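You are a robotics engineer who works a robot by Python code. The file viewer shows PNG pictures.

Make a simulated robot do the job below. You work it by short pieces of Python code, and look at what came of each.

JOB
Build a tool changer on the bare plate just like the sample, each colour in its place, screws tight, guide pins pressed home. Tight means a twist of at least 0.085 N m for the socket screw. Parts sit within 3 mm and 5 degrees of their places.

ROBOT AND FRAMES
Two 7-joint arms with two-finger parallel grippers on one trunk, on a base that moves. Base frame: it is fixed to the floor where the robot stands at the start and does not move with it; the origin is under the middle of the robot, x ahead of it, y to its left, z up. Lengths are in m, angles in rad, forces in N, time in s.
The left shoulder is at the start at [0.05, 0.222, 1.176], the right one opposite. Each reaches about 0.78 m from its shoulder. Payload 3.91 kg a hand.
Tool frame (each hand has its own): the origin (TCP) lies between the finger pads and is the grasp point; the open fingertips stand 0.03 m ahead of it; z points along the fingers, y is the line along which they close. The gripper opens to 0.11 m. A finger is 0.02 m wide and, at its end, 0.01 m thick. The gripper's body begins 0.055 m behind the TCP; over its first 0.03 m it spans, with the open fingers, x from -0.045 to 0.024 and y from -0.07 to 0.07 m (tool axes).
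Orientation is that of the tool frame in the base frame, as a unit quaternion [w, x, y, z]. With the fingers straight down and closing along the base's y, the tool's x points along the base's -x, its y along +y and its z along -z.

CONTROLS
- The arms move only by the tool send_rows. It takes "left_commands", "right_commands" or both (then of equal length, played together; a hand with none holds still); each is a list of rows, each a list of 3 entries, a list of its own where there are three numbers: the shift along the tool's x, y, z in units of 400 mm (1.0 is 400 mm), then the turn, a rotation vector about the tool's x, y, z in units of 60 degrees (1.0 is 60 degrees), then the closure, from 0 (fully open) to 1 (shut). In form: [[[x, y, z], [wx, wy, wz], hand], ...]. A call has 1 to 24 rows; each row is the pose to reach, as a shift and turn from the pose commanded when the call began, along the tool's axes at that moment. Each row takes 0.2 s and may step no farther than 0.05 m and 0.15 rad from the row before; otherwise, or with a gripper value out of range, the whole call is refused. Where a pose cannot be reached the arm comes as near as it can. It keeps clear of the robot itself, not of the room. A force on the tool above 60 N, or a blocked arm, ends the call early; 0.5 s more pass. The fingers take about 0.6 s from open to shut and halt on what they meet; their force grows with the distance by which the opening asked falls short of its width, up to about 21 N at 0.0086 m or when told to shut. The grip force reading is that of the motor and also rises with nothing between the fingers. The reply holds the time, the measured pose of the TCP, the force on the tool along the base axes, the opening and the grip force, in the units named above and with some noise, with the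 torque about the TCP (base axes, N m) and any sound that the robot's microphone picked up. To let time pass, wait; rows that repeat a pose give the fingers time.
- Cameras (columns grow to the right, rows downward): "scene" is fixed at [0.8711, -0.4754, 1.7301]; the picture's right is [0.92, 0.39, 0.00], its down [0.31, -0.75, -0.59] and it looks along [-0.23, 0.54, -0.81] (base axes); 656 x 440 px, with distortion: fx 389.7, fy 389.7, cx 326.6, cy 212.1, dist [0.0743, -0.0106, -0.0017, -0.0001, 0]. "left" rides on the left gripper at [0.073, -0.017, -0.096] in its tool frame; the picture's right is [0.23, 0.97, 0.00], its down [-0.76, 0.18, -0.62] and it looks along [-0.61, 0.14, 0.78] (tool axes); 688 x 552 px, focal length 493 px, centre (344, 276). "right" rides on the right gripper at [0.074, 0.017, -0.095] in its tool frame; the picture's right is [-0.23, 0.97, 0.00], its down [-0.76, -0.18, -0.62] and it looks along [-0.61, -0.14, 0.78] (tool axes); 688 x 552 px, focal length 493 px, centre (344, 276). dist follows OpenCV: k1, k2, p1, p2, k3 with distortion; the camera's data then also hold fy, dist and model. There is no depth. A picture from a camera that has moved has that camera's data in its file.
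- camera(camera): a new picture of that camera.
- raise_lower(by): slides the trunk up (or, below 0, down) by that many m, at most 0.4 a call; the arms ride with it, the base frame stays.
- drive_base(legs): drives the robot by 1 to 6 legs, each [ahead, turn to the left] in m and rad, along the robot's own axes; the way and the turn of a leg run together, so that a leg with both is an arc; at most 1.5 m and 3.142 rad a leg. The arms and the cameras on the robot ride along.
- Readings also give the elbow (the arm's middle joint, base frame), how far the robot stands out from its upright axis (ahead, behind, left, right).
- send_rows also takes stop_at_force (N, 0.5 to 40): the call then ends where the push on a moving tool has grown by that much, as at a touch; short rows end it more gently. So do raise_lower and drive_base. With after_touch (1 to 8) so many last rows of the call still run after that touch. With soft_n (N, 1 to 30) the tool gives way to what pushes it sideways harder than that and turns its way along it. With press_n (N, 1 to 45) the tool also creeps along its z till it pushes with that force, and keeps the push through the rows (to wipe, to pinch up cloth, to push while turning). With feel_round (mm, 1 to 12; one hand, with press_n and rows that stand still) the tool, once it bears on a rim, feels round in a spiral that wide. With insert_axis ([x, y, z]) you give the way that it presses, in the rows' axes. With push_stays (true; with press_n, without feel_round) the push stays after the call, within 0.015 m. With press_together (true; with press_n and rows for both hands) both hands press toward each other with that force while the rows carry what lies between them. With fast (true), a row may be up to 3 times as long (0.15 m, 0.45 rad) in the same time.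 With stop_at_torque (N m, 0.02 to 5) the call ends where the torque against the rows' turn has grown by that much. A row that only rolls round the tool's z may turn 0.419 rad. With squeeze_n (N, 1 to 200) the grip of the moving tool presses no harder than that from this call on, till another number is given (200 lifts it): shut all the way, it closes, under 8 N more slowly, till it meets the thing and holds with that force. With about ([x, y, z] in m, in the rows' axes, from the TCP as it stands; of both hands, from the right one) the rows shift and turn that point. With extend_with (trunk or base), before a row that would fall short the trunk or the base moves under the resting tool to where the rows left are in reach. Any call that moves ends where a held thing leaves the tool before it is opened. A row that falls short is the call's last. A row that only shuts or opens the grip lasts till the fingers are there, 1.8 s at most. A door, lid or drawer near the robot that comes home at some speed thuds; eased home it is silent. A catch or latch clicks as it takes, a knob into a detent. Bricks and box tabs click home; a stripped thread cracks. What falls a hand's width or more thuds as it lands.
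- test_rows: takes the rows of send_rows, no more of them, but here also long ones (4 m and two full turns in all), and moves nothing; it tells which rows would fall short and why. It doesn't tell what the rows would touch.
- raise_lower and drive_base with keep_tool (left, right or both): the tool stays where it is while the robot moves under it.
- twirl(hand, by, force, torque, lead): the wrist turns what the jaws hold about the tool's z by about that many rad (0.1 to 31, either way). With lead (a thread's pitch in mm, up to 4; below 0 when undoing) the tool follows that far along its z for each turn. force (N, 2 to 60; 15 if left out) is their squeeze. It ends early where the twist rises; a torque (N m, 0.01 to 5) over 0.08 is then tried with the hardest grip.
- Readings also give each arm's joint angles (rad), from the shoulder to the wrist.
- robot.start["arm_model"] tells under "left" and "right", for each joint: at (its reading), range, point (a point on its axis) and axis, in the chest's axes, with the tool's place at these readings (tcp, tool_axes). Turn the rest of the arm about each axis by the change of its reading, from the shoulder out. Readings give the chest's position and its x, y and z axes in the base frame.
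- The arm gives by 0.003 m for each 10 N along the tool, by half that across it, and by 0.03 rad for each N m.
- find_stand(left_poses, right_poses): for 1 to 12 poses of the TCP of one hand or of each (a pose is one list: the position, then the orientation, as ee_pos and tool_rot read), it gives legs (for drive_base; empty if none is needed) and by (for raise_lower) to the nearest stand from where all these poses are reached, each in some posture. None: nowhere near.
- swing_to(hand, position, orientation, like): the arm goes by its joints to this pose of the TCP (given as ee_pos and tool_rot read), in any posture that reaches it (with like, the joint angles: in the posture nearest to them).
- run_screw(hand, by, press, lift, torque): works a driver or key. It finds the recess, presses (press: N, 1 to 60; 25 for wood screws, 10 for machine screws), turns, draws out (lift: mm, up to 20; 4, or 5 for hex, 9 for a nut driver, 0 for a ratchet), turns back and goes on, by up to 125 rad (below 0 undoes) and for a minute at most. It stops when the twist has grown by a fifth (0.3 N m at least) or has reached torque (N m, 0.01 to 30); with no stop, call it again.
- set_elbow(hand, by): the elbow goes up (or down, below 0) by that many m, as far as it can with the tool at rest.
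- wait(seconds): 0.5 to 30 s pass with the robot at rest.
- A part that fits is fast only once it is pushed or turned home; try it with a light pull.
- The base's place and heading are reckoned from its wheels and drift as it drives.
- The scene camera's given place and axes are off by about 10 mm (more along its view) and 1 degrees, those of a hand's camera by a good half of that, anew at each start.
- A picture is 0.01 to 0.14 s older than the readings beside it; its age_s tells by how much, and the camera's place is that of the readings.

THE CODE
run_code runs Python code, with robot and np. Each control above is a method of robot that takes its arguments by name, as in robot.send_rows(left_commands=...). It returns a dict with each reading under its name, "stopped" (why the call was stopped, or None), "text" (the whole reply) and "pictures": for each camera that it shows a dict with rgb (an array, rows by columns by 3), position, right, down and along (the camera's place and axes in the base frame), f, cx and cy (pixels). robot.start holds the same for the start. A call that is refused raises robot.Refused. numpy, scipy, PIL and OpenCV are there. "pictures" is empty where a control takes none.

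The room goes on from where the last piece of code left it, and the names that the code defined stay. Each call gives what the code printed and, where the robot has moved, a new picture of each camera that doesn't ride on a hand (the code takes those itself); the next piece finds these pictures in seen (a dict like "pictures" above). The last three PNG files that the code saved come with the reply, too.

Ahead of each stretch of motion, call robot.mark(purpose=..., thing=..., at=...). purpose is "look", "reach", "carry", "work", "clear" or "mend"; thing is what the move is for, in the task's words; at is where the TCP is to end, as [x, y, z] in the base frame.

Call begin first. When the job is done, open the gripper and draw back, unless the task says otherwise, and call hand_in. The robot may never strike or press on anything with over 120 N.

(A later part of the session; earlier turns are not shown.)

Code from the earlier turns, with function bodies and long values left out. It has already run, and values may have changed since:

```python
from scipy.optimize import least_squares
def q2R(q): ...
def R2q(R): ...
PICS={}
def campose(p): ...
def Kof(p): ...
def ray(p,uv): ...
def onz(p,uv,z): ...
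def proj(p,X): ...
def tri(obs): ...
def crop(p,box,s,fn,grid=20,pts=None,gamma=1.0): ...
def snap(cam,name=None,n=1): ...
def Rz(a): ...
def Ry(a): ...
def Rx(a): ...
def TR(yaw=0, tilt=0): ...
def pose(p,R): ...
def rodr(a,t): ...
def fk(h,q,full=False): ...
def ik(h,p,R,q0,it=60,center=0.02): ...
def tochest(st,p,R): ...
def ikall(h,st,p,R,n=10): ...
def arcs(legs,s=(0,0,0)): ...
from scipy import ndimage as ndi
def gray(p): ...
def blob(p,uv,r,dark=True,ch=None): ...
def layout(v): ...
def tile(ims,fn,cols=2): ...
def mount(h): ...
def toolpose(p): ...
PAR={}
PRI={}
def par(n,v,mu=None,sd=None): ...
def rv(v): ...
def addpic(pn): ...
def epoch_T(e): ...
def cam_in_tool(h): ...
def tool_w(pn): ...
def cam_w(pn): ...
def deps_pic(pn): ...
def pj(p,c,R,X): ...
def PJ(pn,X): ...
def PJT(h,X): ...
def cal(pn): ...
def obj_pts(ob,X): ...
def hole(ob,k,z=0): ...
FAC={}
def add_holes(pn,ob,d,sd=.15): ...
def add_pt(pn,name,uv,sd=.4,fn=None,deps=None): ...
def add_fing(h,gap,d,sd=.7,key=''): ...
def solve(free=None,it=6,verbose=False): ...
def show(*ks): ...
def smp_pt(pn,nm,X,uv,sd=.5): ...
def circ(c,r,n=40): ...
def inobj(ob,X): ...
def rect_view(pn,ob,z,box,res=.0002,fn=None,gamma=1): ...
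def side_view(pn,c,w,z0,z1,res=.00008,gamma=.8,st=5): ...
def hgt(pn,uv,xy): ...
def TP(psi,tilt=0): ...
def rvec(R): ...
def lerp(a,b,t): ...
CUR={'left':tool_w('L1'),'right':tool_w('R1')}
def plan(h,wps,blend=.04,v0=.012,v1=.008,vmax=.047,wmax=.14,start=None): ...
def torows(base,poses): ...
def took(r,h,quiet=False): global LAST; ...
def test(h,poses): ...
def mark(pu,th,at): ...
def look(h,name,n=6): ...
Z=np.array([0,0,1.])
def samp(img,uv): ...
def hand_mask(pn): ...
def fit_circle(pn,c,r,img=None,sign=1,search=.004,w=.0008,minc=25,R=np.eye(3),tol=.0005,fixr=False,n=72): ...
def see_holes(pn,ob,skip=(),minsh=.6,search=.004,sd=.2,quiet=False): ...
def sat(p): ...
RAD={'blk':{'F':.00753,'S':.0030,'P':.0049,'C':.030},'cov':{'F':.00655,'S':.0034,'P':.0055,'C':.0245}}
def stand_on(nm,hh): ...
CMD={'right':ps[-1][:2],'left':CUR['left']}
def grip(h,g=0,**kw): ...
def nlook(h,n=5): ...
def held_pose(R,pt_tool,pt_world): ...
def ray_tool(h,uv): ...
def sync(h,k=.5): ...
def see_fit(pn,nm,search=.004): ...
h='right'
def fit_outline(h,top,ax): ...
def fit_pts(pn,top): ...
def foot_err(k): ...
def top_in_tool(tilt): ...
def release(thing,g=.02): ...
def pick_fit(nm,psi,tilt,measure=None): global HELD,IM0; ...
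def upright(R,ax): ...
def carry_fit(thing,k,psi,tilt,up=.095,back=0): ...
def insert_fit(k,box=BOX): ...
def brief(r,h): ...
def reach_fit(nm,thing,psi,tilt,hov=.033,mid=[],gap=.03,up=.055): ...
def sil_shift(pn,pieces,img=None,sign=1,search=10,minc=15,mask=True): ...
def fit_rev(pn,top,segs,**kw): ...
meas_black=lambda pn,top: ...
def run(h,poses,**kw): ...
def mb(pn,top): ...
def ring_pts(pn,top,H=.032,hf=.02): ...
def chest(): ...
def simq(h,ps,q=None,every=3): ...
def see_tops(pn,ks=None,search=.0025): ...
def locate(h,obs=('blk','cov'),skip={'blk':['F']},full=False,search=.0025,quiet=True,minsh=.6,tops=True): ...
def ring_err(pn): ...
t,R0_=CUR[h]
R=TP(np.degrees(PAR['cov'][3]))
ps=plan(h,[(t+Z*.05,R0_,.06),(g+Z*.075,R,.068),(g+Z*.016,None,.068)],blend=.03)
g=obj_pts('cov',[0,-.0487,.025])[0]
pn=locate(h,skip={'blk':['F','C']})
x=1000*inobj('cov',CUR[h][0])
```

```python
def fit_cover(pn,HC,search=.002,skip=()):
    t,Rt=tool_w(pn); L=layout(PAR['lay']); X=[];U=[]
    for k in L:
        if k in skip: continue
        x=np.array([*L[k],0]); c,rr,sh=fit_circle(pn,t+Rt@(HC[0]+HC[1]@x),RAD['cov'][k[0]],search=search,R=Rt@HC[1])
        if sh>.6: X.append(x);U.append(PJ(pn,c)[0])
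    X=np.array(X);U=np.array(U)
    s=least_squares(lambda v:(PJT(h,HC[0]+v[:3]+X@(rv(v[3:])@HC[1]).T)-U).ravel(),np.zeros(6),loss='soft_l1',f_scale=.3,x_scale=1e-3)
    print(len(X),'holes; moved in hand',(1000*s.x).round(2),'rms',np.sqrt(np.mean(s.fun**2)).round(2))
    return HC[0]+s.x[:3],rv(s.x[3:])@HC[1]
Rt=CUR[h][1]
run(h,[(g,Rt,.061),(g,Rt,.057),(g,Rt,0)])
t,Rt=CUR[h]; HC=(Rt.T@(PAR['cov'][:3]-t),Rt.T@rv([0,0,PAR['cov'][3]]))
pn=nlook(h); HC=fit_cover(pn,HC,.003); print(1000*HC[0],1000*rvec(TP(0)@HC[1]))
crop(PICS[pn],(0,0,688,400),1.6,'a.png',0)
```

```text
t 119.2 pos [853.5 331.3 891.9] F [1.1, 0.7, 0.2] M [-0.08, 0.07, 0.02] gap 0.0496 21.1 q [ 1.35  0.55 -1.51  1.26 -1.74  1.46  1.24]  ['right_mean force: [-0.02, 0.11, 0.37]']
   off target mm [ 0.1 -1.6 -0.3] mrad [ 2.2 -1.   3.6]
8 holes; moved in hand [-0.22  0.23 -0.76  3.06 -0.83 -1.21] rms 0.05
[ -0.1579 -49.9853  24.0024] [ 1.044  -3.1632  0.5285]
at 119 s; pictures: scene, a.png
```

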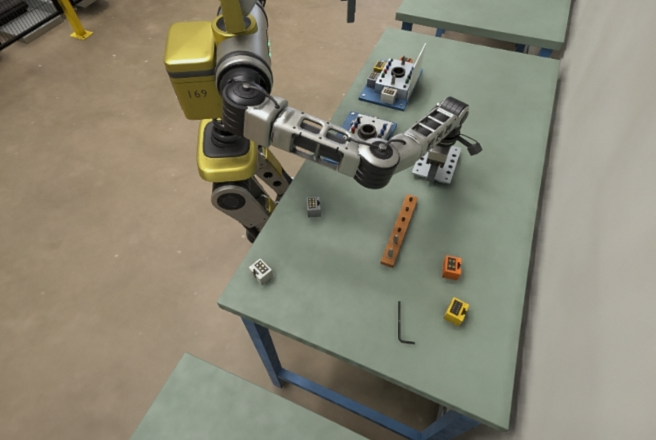

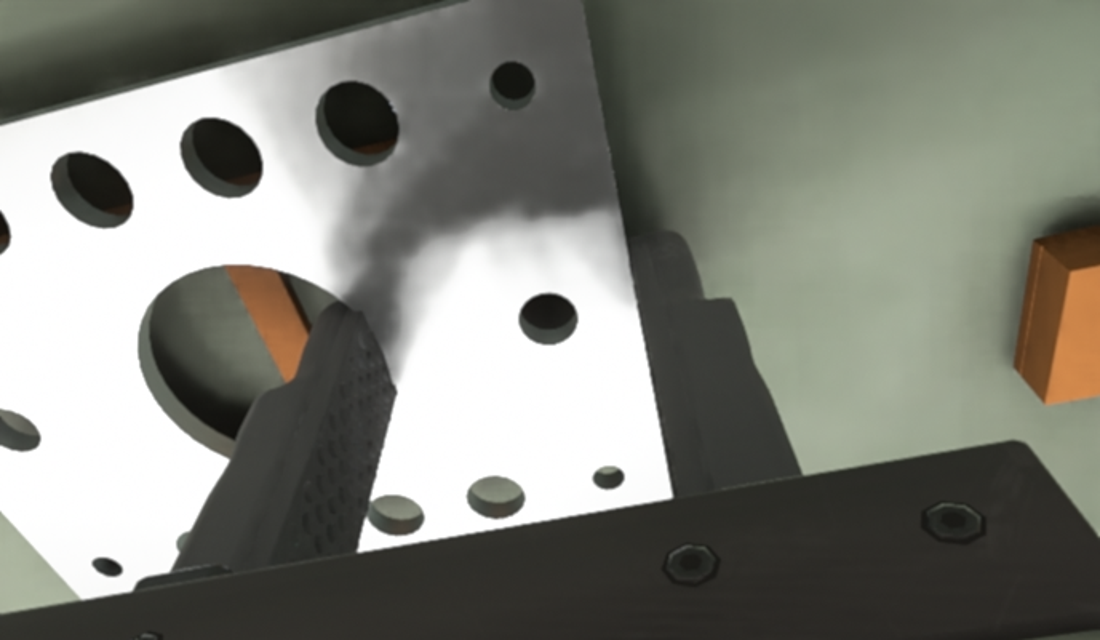

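```python
CUR[h]=CMD[h]; t,Rt=CUR[h]; mark('carry','cover plate',obj_pts('blk',[0,-.05,.047])[0])
run(h,plan(h,[(t+Z*.02,Rt)],v0=.002,v1=.008))
pn=nlook(h); HC=fit_cover(pn,HC,.004); print(1000*HC[0],1000*rvec(TP(0)@HC[1]))
crop(PICS[pn],(0,0,688,400),1.2,'a.png',0)
```

```text
t 120.5 pos [854.1 331.4 911.2] F [0.0, -0.9, -1.7] M [-0.12, 0.04, -0.04] gap 0.0496 21.8 q [ 1.38  0.56 -1.5   1.28 -1.72  1.5   1.25]  
   off target mm [0.4 0.1 0.3] mrad [-4.   2.  -1.7]
8 holes; moved in hand [ 0.01  0.01 -0.01  0.23  0.02  0.07] rms 0.07
[ -0.1493 -49.975   23.9935] [ 1.2736 -3.1876  0.4598]
at 120 s; pictures: scene, a.png
```

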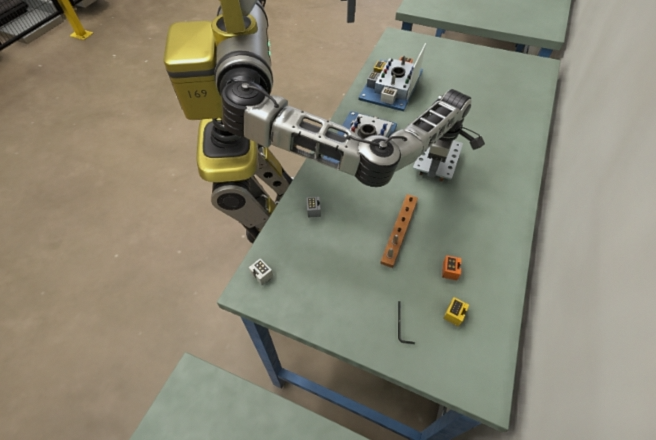

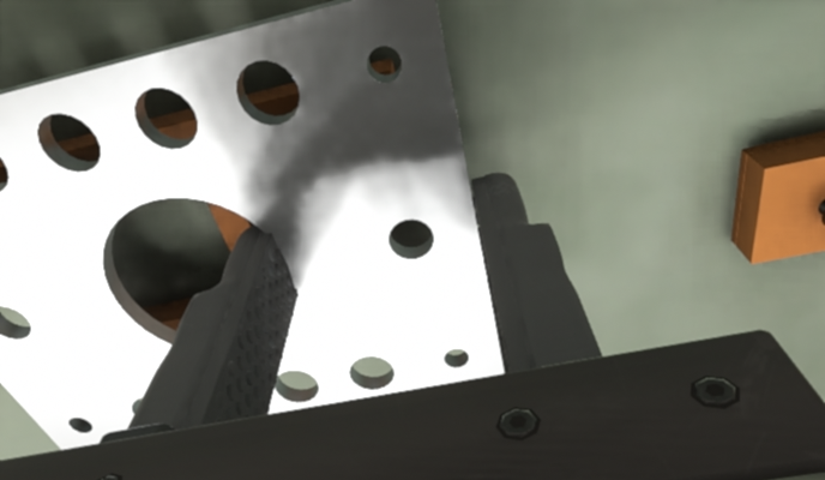

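```python
def cover_target(z):
    R=rv([0,0,PAR['blk'][3]])@HC[1].T; return hole('blk','C',z)-R@HC[0],R
sync(h,.3); t,Rt=CUR[h]; g,R=cover_target(.0305)
ps=plan(h,[(np.r_[t[:2],g[2]+.02],Rt),(g+Z*.02,R),(g,R)],blend=[.025,.018],v0=.005,v1=.004,vmax=.03)
assert 'every row' in test(h,ps)['text']; run(h,ps)
pn=nlook(h,8); HC2=fit_cover(pn,HC,.001)
L=layout(PAR['lay'])
crop(PICS[pn],(0,0,688,400),2,'a.png',50,pts=PJ(pn,np.vstack([circ(hole('blk',k,.0203),.0025,16) for k in L if k[0]=='F']+[circ(hole('blk','C',.016),.018)])))
crop(PICS['R54'],(0,0,688,400),1.5,'b.png',50)
```

```text
15 rows: every row is in reach
t 123.7 pos [633.  331.2 950.6] F [0.4, -0.3, -2.8] M [-0.12, -0.01, 0.01] gap 0.0496 20.7 q [ 1.41  0.56 -1.52  2.08 -1.7   1.6   2.04]  
   off target mm [-0.6  1.2  0.8] mrad [ 1.3  2.8 -0.8]
7 holes; moved in hand [-0.02 -0.02  0.06  0.07  0.06  0.27] rms 0.05
at 124 s; pictures: scene, a.png, b.png
```

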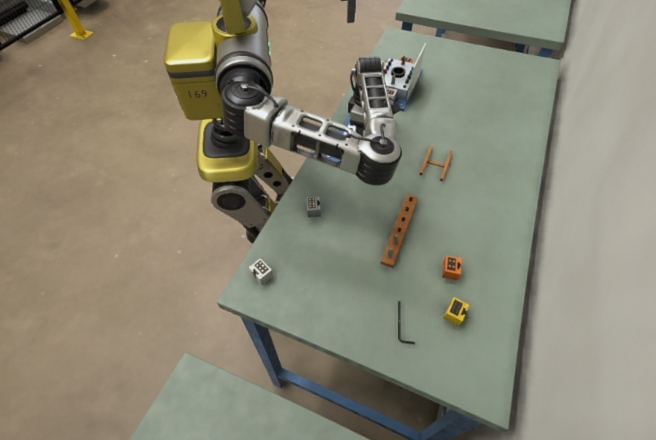

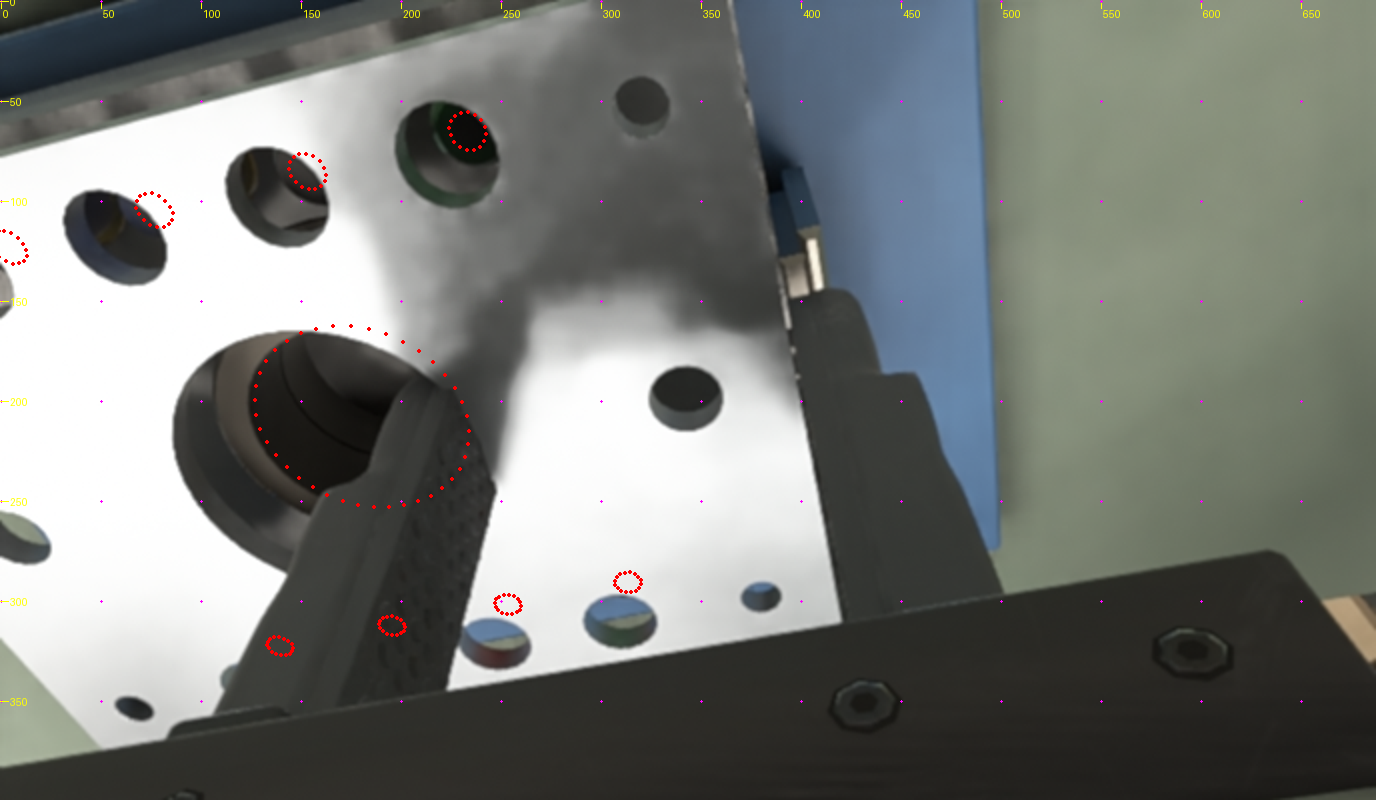

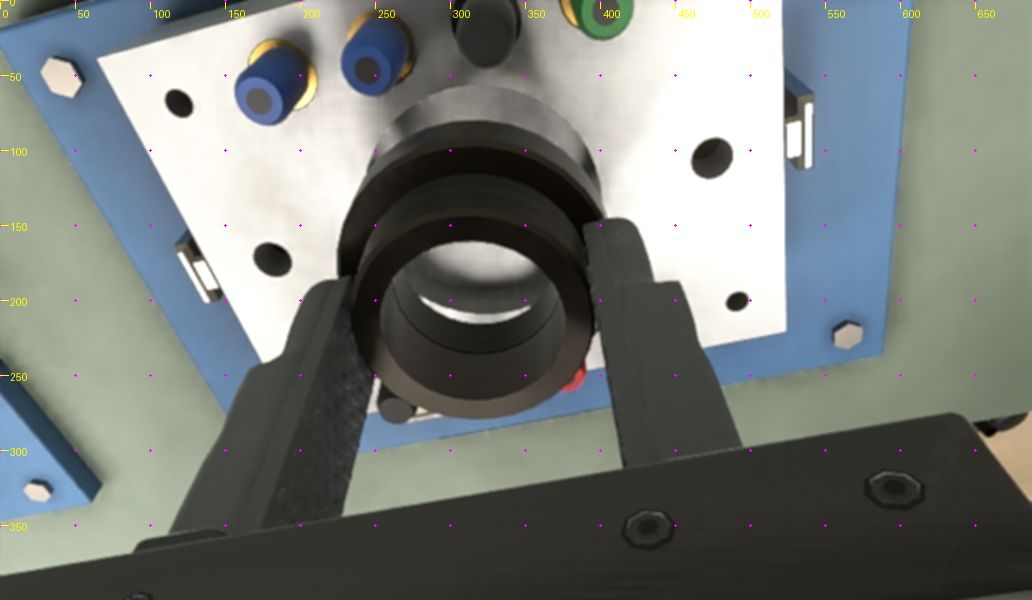

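```python
def edge_pts(pn,A,B,img,sign,w=5,minc=10,n=40):
    """edge points along the picture of line A-B; sign>0: img grows to the right of A->B (as seen in the picture)"""
    U=PJ(pn,np.linspace(A,B,n)); d=U[-1]-U[0]; d/=np.linalg.norm(d); N=np.array([-d[1],d[0]]); s=np.linspace(-w,w,int(20*w)+1)
    uv=U[:,None]+N*s[None,:,None]; dv=ndi.gaussian_filter1d(samp(img,uv),6,axis=1,order=1,mode='nearest'); dv=np.abs(dv) if sign==0 else dv*sign; k=dv.argmax(1)
    ok=(samp(hand_mask(pn),uv).min(1)>.9)&(k>5)&(k<len(s)-6)&(dv.max(1)*30>minc)
    if ok.sum()<5: return None
    x=(U-U[0])@d; y=s[k]; Am=np.c_[np.ones(n),x-x[ok].mean()]; wt=ok/(1+((y-np.median(y[ok]))/1.)**2)
    for j in range(8):
        c=np.linalg.lstsq(Am*wt[:,None],y*wt,rcond=None)[0]; res=y-Am@c; wt=ok/(1+(res/.4)**2)
    i=np.where(ok&(abs(res)<.5))[0]
    if len(i)<5: return None
    i=i[[0,-1]]; return U[i]+N*(Am@c)[i,None]
def add_edge(pn,name,fn,deps,img,sign=0,sd=.3,**kw):
    P=edge_pts(pn,*fn(),img,sign,**kw)
    if P is None: return 0
    def f():
        U=PJ(pn,fn()); d=U[1]-U[0]; d/=np.linalg.norm(d); return (P-U[0])@np.array([-d[1],d[0]])/sd
    FAC[(pn,name)]=(f,deps_pic(pn)+deps); return 1
cn=inobj('blk',onz(cal('R54'),(588.5,235.5),PAR['blk'][2]-.032)); print(cn)
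par('plate',[cn[0],cn[1],-.032],sd=[.003,.003,.002])
bg=lambda pn:PICS[pn]['rgbf'][...,2]-PICS[pn]['rgbf'][...,1]
e_side=lambda:obj_pts('blk',[[PAR['plate'][0]+.003,PAR['plate'][1],PAR['plate'][2]],[.055,PAR['plate'][1],PAR['plate'][2]]])
e_near=lambda:obj_pts('blk',[[PAR['plate'][0],PAR['plate'][1]+.003,PAR['plate'][2]],[PAR['plate'][0],-.05,PAR['plate'][2]]])
for q in('R54','R55','R56','R57','R58'): print(q,add_edge(q,'ps',e_side,['blk','plate'],bg(q)),add_edge(q,'pn',e_near,['blk','plate'],bg(q)),end=' ')
pc=lambda:obj_pts('blk',PAR['plate'])
add_pt('L0','pc',(344.8,239),.5,pc,['blk','plate'])
solve(verbose=1.3); show('plate')
print(add_edge(pn,'ps',e_side,['blk','plate'],bg(pn))); solve(['n_'+pn]); show('n_'+pn)
far=np.array([[.055,y,z] for y in np.linspace(-.075,.075,61) for z in(0,-.032)])
tile([crop(PICS[pn],(480,255,520,290),14,None,5,pts=PJ(pn,pc())),crop(PICS[pn],(190,40,260,110),8,None,10,gamma=.4,pts=PJ(pn,np.r_[circ(hole('blk','Ff0')+PAR['oFf0'],.0025),circ(hole('blk','Ff0')+PAR['oFf0'],.0045)])),crop(PICS[pn],(0,0,140,90),4,None,10,gamma=.6,pts=PJ(pn,obj_pts('blk',far))),crop(PICS[pn],(80,155,220,295),4,None,10,gamma=.5,pts=PJ(pn,np.r_[circ(hole('blk','C',.016),.018),circ(hole('blk','C',.016),.0233)]))],'a.png')
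```

```text
[-0.0951 -0.1166 -0.032 ]
R54 1 1 R55 1 1 R56 1 1 R57 1 0 R58 1 0 {('S0', 'green1'): 1.6}
plate [ -97.84 -117.79  -34.65] +- [0.3  0.18 0.35]
1
n_R63 [ 0.   -0.1   0.02 -0.07 -0.05 -0.23] +- [0.4  0.15 0.39 0.97 0.99 0.86]
at 124 s; pictures: a.png
```

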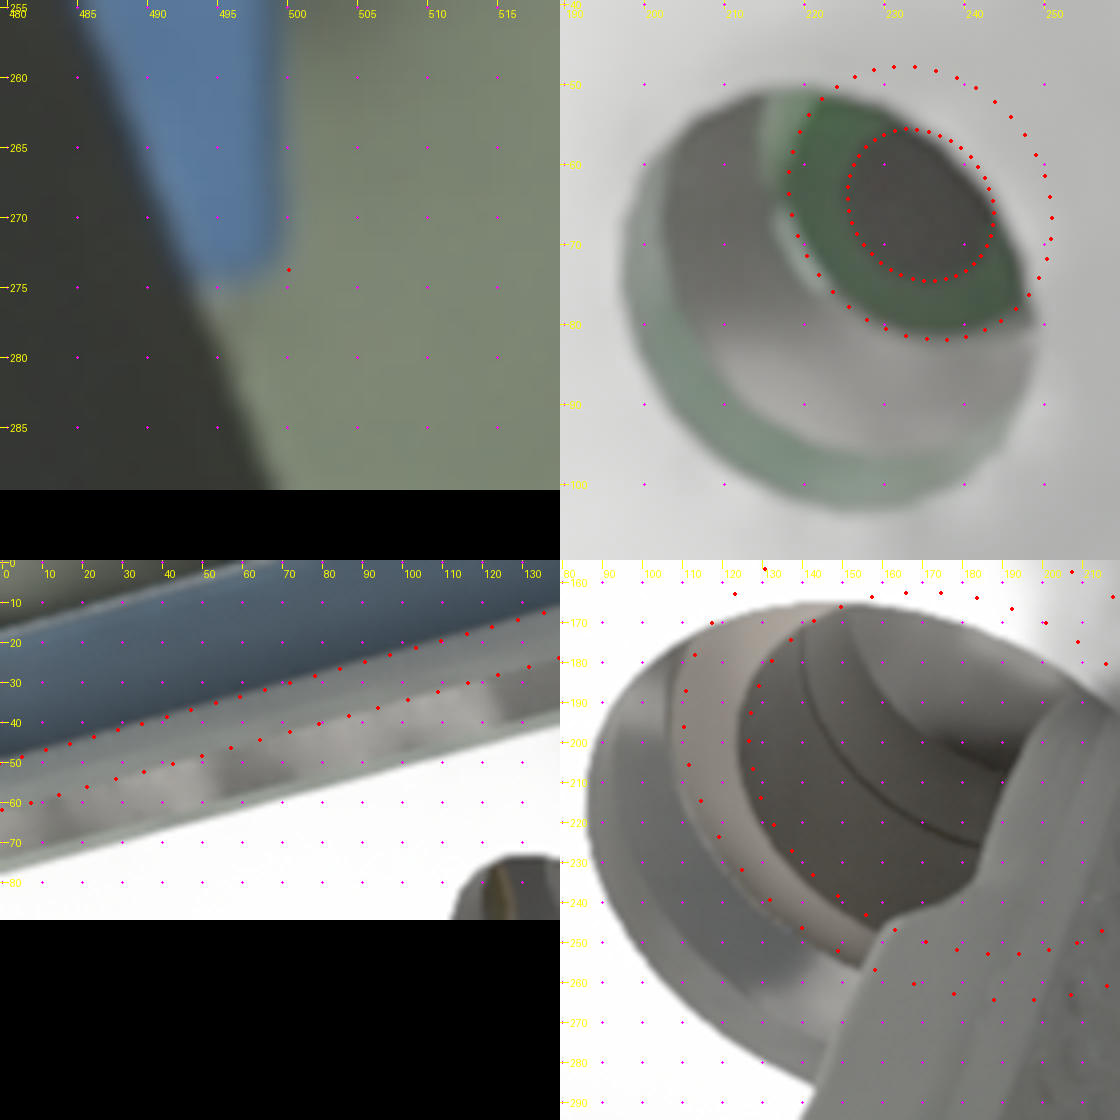

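```python
def cover_state(pn):
    add_edge(pn,'ps',e_side,['blk','plate'],bg(pn))
    add_edge(pn,'bf',lambda:obj_pts('blk',[[.055,-.04,-.032],[.055,.07,-.032]]),['blk'],gray(PICS[pn]),sd=.6,w=4)
    solve(['n_'+pn]); CUR[h]=tool_w(pn); t,R=CUR[h]
    e=inobj('blk',t+R@HC[0]); w=rvec(R@HC[1]@rv([0,0,-PAR['blk'][3]])); print('cover in block',(1000*e).round(2),'rot',(1000*w).round(1),'n',(1000*PAR['n_'+pn]).round(2)); return e,w
cover_state(pn)
off=np.array([-.0001,.0004,0]); g,R=cover_target(.0268)
run(h,[(g+off+Z*.002,R,0),(g+off,R,0)],stop_at_force=5)
pn=nlook(h); e,w=cover_state(pn)
g,R=cover_target(0); R=CUR[h][1]; g=hole('blk','C')-R@HC[0]
run(h,[(g+off+Z*z,R,0) for z in(.026,.0245,.023,.0215)],stop_at_force=4)
pn=nlook(h); e,w=cover_state(pn); fit_cover(pn,HC,.001)
crop(PICS[pn],(0,0,520,370),2.4,'a.png',0,gamma=.7)
```

```text
cover in block [ 0.01  0.88 31.22] rot [ 1.   3.5 -0.2] n [-0.1  -0.09  0.03 -0.06  0.01 -0.16]
t 124.5 pos [633.1 328.2 945.4] F [0.2, -1.0, -2.3] M [-0.1, -0.01, 0.0] gap 0.0496 21.1 q [ 1.4   0.56 -1.52  2.08 -1.72  1.6   2.04]  
   off target mm [-0.3 -2.2 -0.7] mrad [ 1.3  2.8 -0.2]
cover in block [-0.95  0.06 26.22] rot [2.3 3.  0.4] n [-0.66  0.48 -0.05  0.33  0.29  0.15]
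t 126.1 pos [634.7 330.2 944.1] F [0.1, -0.3, -2.5] M [-0.08, 0.0, 0.02] gap 0.0496 20.7 q [ 1.4   0.56 -1.53  2.07 -1.72  1.59  2.04] stopped in row 4 (right hand): the force on the tool changed by as much as was asked; the commanded pose now l 
   off target mm [ 1.2 -0.1  3.4] mrad [ 2.9 -2.2  1.3]
cover in block [ 0.37  0.86 24.73] rot [4.5 0.3 1.2] n [-0.15  0.22 -0.04  0.14  0.02 -0.15]
7 holes; moved in hand [-0.04 -0.05  0.05 -0.43 -0.89  0.85] rms 0.04
at 126 s; pictures: scene, a.png
```

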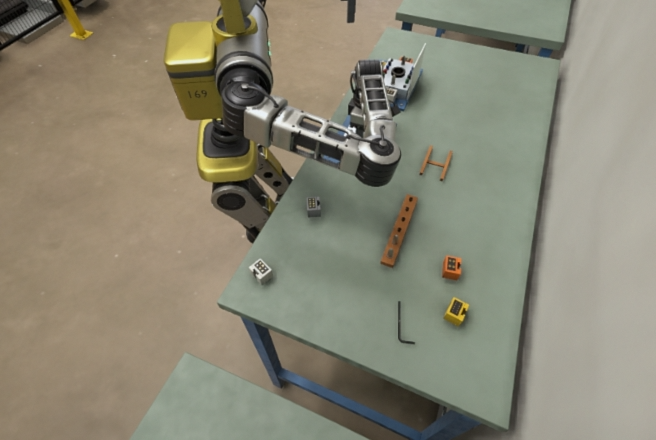

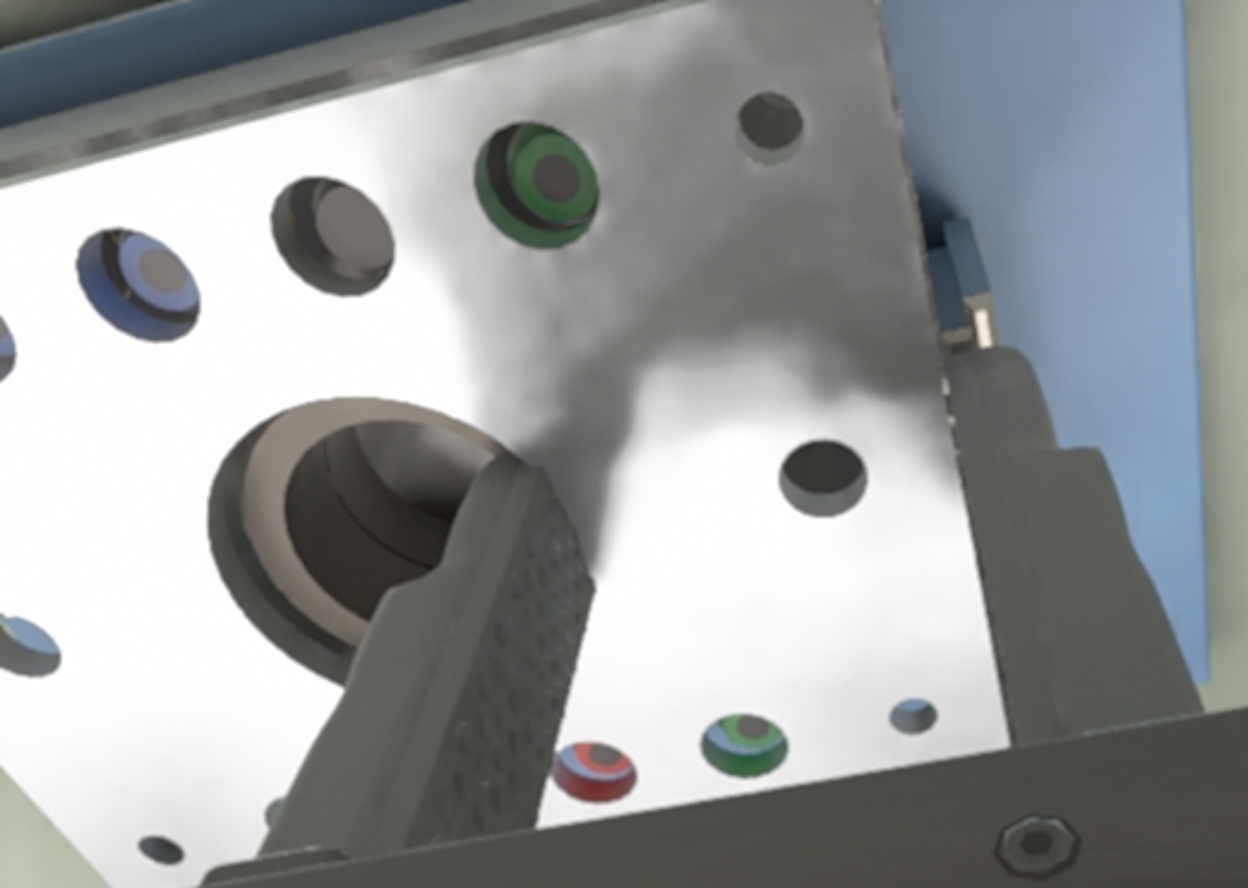

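```python
print(see_tops(pn,search=.001)); e,w=cover_state(pn)
for z in(.015,.016,.017,.018):
    for q,sg in(('R58',1),('R63',1),(pn,1)):
        c,rr,sh=fit_circle(q,hole('blk','C',z),.018,search=.002,minc=12,tol=.002,sign=sg); c2,r2,s2=fit_circle(q,c,.018,search=0,minc=12,tol=.002,fixr=True)
        print(z,q,(1000*inobj('blk',c)).round(2),round(rr*1000,2),round(sh,2),(1000*inobj('blk',c2)).round(2),round(s2,2))
c,rr,sh=fit_circle('L1',hole('smp','C',.010),.018,search=.002,minc=6,tol=.002); print('sample',1000*inobj('smp',c),rr,sh, PAR['smp'][2]-PAR['blk'][2])
crop(PICS[pn],(80,155,260,295),6,'a.png',10,gamma=.5,pts=PJ(pn,np.r_[circ(hole('blk','C',.016),.018),circ(hole('blk','C',.016),.0233)]))
```

```text
1
cover in block [ 0.49  0.86 24.63] rot [4.4 0.7 1.3] n [-0.02  0.23 -0.13  0.07  0.38 -0.07]
0.015 R58 [-1.07  0.91 15.  ] 18.26 0.42 [-1.37  0.87 15.  ] 0.33
0.015 R63 [-0.46  3.09 15.  ] 16.88 0.29 [-0.78  1.96 15.  ] 0.33
0.015 R65 [-0.83  1.73 15.  ] 18.15 0.42 [-0.7   1.86 15.  ] 0.42
0.016 R58 [-0.44  0.7  16.  ] 18.14 0.42 [-0.61  0.69 16.  ] 0.42
0.016 R63 [ 0.16  2.55 16.  ] 16.75 0.26 [-0.32  1.32 16.  ] 0.32
0.016 R65 [-0.28  1.21 16.  ] 18.01 0.42 [-0.27  1.22 16.  ] 0.42
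0.017 R58 [ 0.17  0.49 17.  ] 18.0 0.43 [ 0.16  0.5  17.  ] 0.42
0.017 R63 [ 0.59  2.04 17.  ] 16.65 0.25 [ 0.59  2.04 17.  ] 0
0.017 R65 [ 0.25  0.67 17.  ] 17.88 0.42 [ 0.14  0.57 17.  ] 0.42
0.018 R58 [-1.59  1.21 18.  ] 18.0 0 [-1.59  1.21 18.  ] 0
0.018 R63 [ 0.67  0.27 18.  ] 17.78 0.32 [ 0.57  0.05 18.  ] 0.32
0.018 R65 [ 0.76  0.13 18.  ] 17.77 0.42 [ 0.56 -0.04 18.  ] 0.4
sample [ 1.8337  1.3114 10.    ] 0.01765676443845355 0.5138888888888888 0.005807851768349082
at 126 s; pictures: a.png
```

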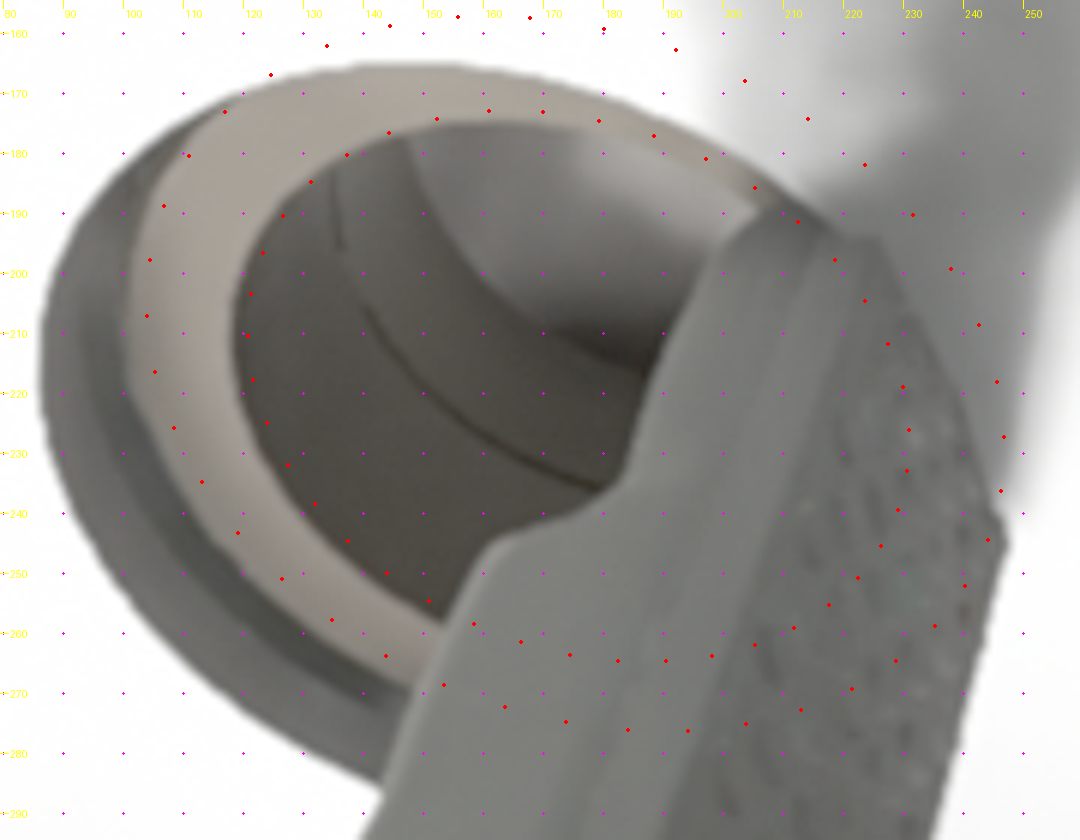

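```python
t,R=CUR[h]; run(h,[(t+[-.00015,-.0007,-.0002],R,0)])
pn=nlook(h); see_tops(pn,search=.001); e,w=cover_state(pn)
c,rr,sh=fit_circle(pn,hole('blk','C',.0177),.018,search=.002,minc=12,tol=.002,fixr=True); print(1000*inobj('blk',c),sh)
```

```text
t 126.8 pos [632.3 329.8 943.7] F [-0.3, 0.7, -0.9] M [-0.05, -0.08, 0.01] gap 0.0496 21.0 q [ 1.4   0.56 -1.53  2.08 -1.73  1.59  2.04]  
   off target mm [-1.6 -0.2  0.2] mrad [ 0.9 -1.8 -1.6]
cover in block [ 0.14  0.16 24.67] rot [ 4.6 -0.8  0.7] n [0.01 0.56 0.08 0.18 0.46 0.2 ]
[ 0.4211  0.128  17.7   ] 0.4166666666666667
at 127 s; pictures: scene
```

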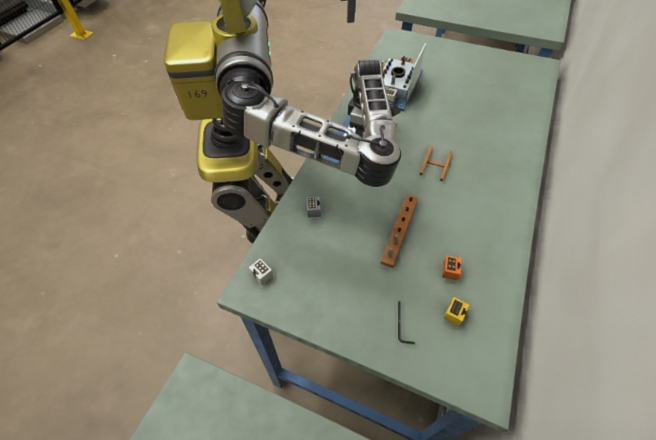

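```python
t,R=CUR[h]; mark('clear','cover plate',t+Z*.03); run(h,[(t+Z*.0003,R,.064)])
pn=nlook(h,8)
par('cov2',[*hole('blk','C',.006),PAR['blk'][3]],sd=[.002,.002,.0002,.01])
add_edge(pn,'ps',e_side,['blk','plate'],bg(pn)); see_tops(pn); solve(['n_'+pn]); t,R=tool_w(pn)
try:
    H2=fit_cover(pn,(R.T@(PAR['cov2'][:3]-t),R.T@rv([0,0,PAR['blk'][3]])),.003,skip=[k for k in L if k[0] in 'FC'])
    print(1000*inobj('blk',t+R@H2[0]),1000*rvec(R@H2[1]@rv([0,0,-PAR['blk'][3]])))
except Exception as ex: print(ex)
crop(PICS[pn],(0,0,520,370),2.4,'a.png',0,gamma=.7,pts=PJ(pn,np.vstack([circ(hole('cov2',k),RAD['cov'][k[0]],16) for k in L if k[0] in 'SP'])))
```

```text
t 127.3 pos [632.  329.9 944.1] F [0.0, 0.0, 0.6] M [0.04, 0.02, 0.06] gap 0.0637 0.1 q [ 1.4   0.56 -1.53  2.07 -1.72  1.6   2.04]  
   off target mm [-1.6 -0.1  0.1] mrad [-5.3 -4.3  1.1]
4 holes; moved in hand [ 0.55 -0.48 -0.37  2.97  1.96  0.65] rms 0.02
[0.5512 0.4835 6.3721] [ 2.9856 -1.9345 -0.6426]
at 127 s; pictures: scene, a.png
```

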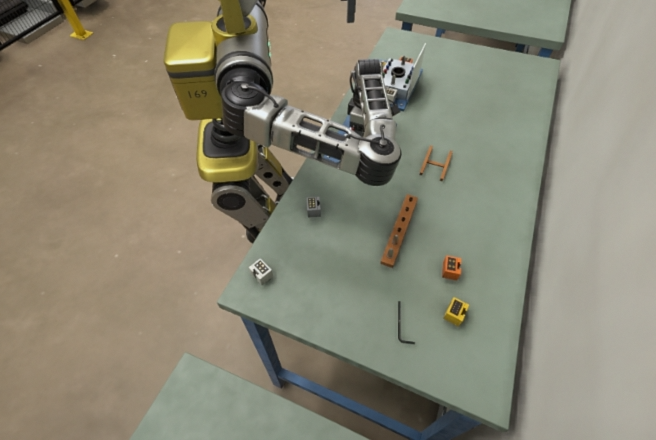

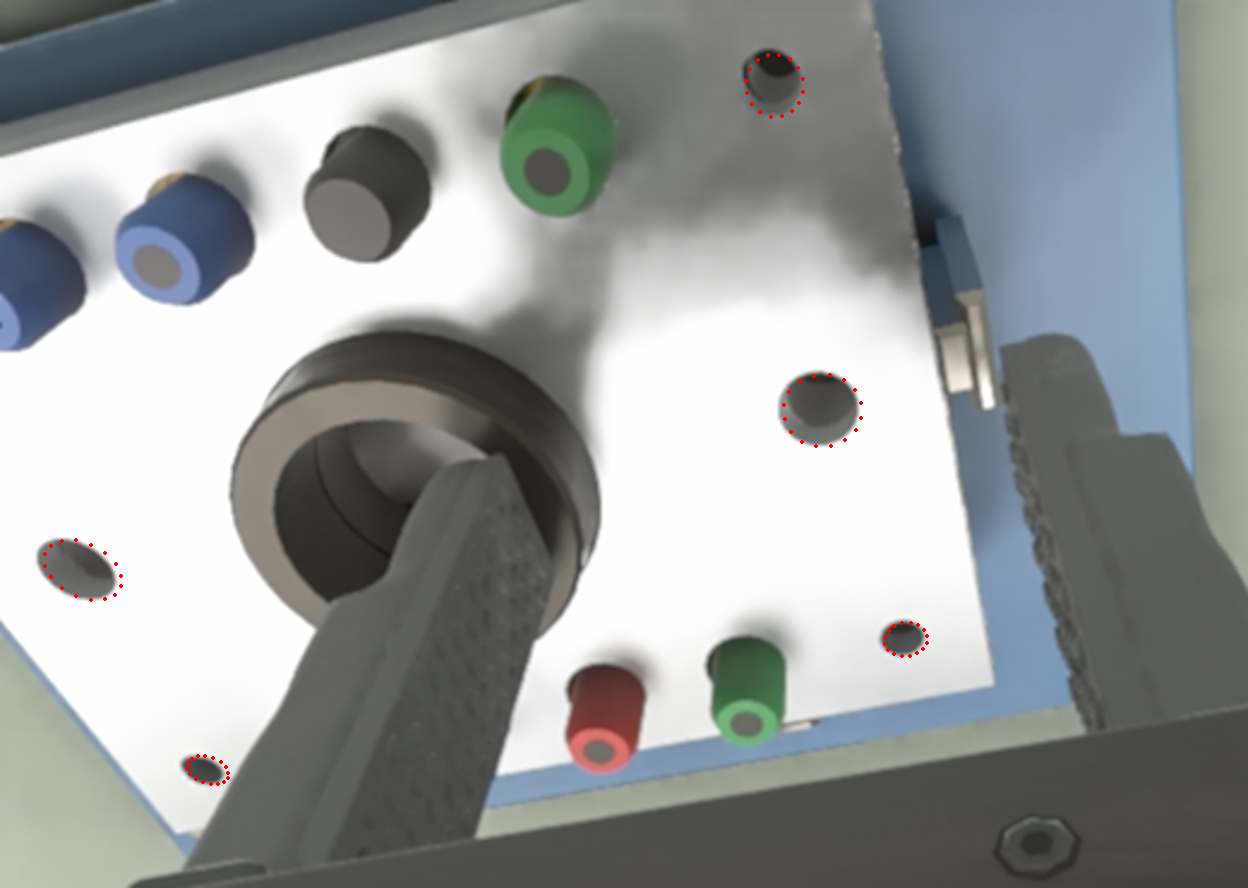

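```python
FAC['zcov2']=(lambda:np.array([(PAR['cov2'][2]-PAR['blk'][2]-.006)/.0001]),['cov2','blk']); PRI['cov2']=(PRI['cov2'][0],np.array([.002,.002,.01,.01]))
see_holes(pn,'cov2',skip=('F','C'),search=.0015)
add_pt('R33','pin1',(48.6,302.8)); add_pt('S0','pin1',(395.9,235)); add_pt('R33','pin2',(149.5,328.7)); add_pt('S0','pin2',(390.6,248.3))
add_pt('R27','sc1',(643,66)); add_pt('R27','sc2',(628.7,167.7)); add_pt('R27','sc3',(619.3,246.7)); add_pt('R9','sc1',(440.5,251))
add_pt('R1','sc1',(60,147)); add_pt('R1','sc2',(15,135.3))
for k,uv in(('sc1',(410.6,198.3)),('sc2',(406.9,208)),('sc3',(403,218)),('sc4',(399,228.8))): add_pt('S0',k,uv,.7)
for k in('sc2','sc3','sc4'): FAC['z'+k]=(lambda k=k:np.array([(PAR[k][2]-PAR['sc1'][2])/.0002]),[k,'sc1'])
solve(verbose=1.3); show('cov2','blk','pin1','pin2','sc1','sc2','sc3','sc4','zt')
tile([side_view('R33',PAR['pin1'],.016,-.055,.008,.00008),side_view('R33',PAR['pin2'],.016,-.055,.008,.00008),side_view('R27',PAR['sc3'],.008,-.022,.008,.00004,gamma=.5,st=2)],'a.png',3)
tile([rect_view('R27',None,PAR['sc1'][2],(PAR['sc1'][0]-.01,PAR['sc1'][0]+.01,PAR['sc1'][1]-.01,PAR['sc1'][1]+.01),.00004,gamma=.5),rect_view('R9',None,PAR['sc1'][2],(PAR['sc1'][0]-.01,PAR['sc1'][0]+.01,PAR['sc1'][1]-.01,PAR['sc1'][1]+.01),.00004,gamma=.5)],'b.png')
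```

```text
R67 cov2 P- d11.17 1.00 [0.42, 0.52] P+ d11.04 1.00 [0.33, 0.96] Sn- d6.86 1.00 [0.42, 0.51] Sf- d7.11 0.78 [0.46, 0.48]
{('S0', 'blue2'): 1.5, ('S0', 'green1'): 1.5, ('R67', 'topFf2'): 1.4}
cov2 [633.4  380.45 901.29   6.82] +- [0.11 0.1  0.27 1.09]
blk [632.95 379.87 895.22   6.8 ] +- [0.08 0.09 0.26 0.55]
pin1 [825.32  57.63 901.18] +- [1.08 0.62 1.14]
pin2 [825.21  15.91 900.73] +- [1.03 0.46 1.08]
sc1 [824.17 206.31 873.82] +- [0.27 0.28 0.51]
sc2 [823.95 170.34 873.83] +- [0.32 0.37 0.54]
sc3 [824.39 134.38 873.83] +- [0.34 0.49 0.54]
sc4 [825.06  97.94 873.82] +- [1.8  2.25 0.55]
zt [849.36] +- [0.37]
at 127 s; pictures: a.png, b.png
```

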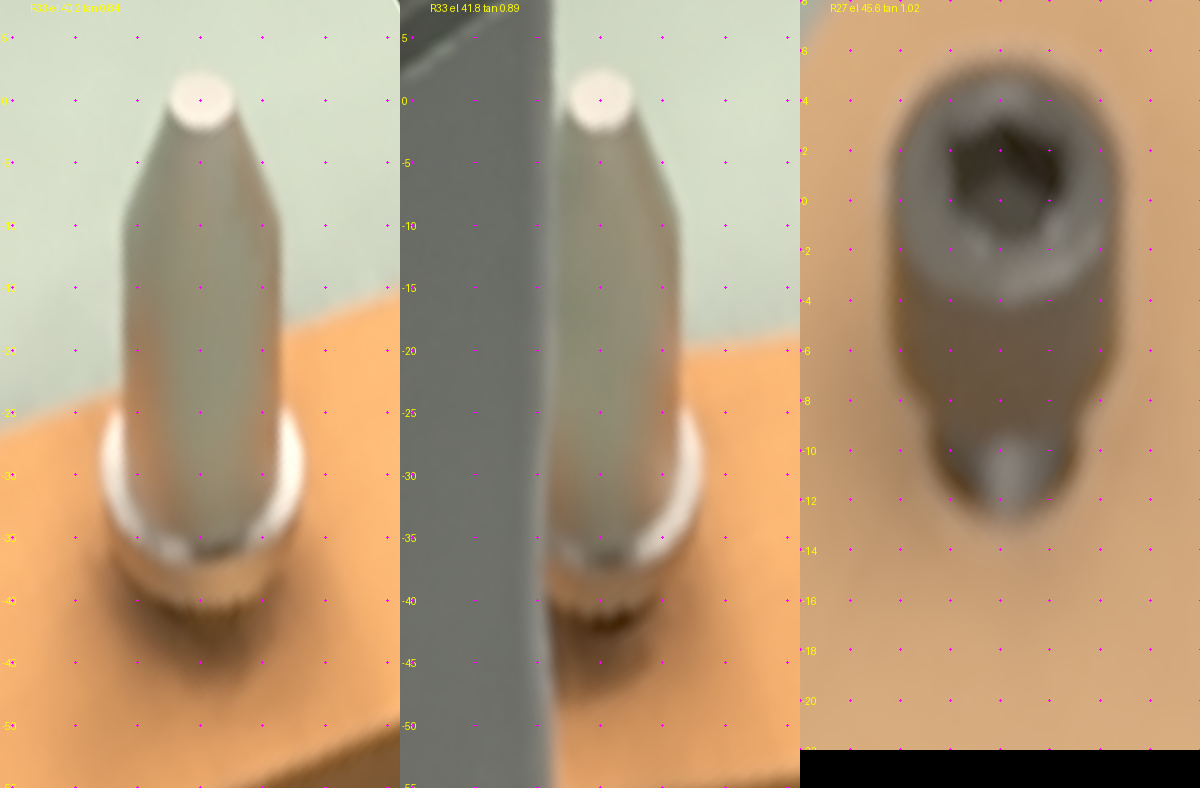

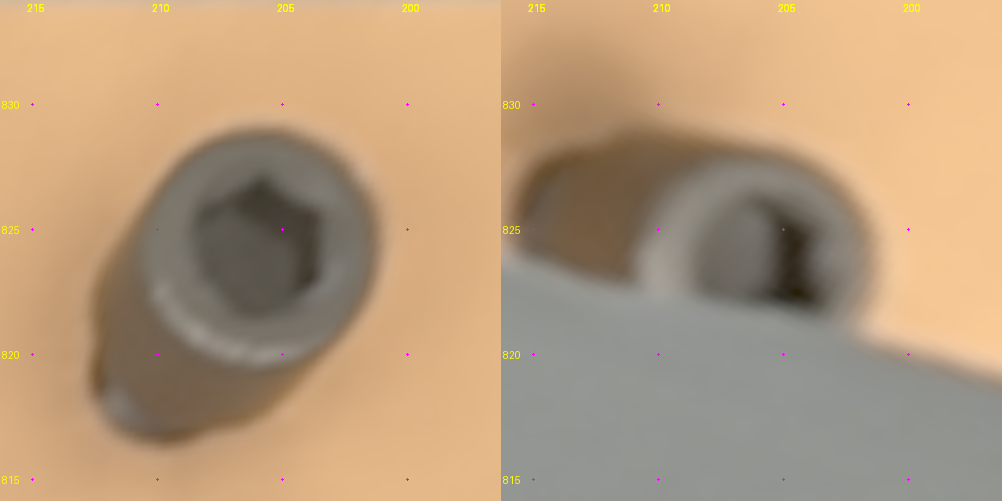

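```python
PIN=[[(0,.0025),(.010,.006),(.029,.006)],[(.029,.008),(.033,.008)]]
def pin_pts3(top,ax=Z,Ls=.049):
    e1=np.cross([0.3,1,0],ax); e1/=np.linalg.norm(e1); B=np.array([e1,np.cross(ax,e1),ax])
    return np.vstack([top+circ((0,0,-d),r,n)@B for d,r,n in((0,.0025,12),(.029,.008,30),(Ls,.0047,20))])
def see_pin(pn,top,search=.003):
    best=None
    for sg in(1,-1):
        c,rr,sh=fit_circle(pn,top,.0025,sign=sg,search=search,minc=10,tol=.0003)
        if best is None or sh>best[2]: best=(c,rr,sh)
    return best
sync(h,.4); t,R0_=CUR[h]; R=TP(75); g=PAR['pin1']+Z*.002
ps=plan(h,[(t+Z*.05,R0_,.06),(g+Z*.10,R,.03),(g+Z*.04,None,.03)],blend=.035)
assert 'every row' in test(h,ps)['text']; mark('reach','guide pin',g); run(h,ps)
pn=nlook(h); c,rr,sh=see_pin(pn,PAR['pin1']); print(1000*(c-PAR['pin1']),rr,sh); c2,rr,sh2=see_pin(pn,PAR['pin2']); print(1000*(c2-PAR['pin2']),rr,sh2)
crop(PICS[pn],(200,0,440,300),4,'a.png',20,pts=PJ(pn,np.r_[pin_pts3(c),pin_pts3(c2),circ(PAR['sc4'],.0047,16)]))
```

```text
15 rows: every row is in reach
t 130.7 pos [823.6  56.  940.7] F [-0.3, 0.5, 0.2] M [0.0, 0.02, 0.01] gap 0.03 0.1 q [ 1.27  1.45 -1.4   1.9  -1.64  1.46 -0.32]  
   off target mm [-1.7 -1.6 -2.5] mrad [ 2.8 -0.4  0.8]
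[-0.2665  0.3536  0.    ] 0.002634138292850255 1.0
[-3. -3.  0.] 0.0025 0
at 131 s; pictures: scene, a.png
```

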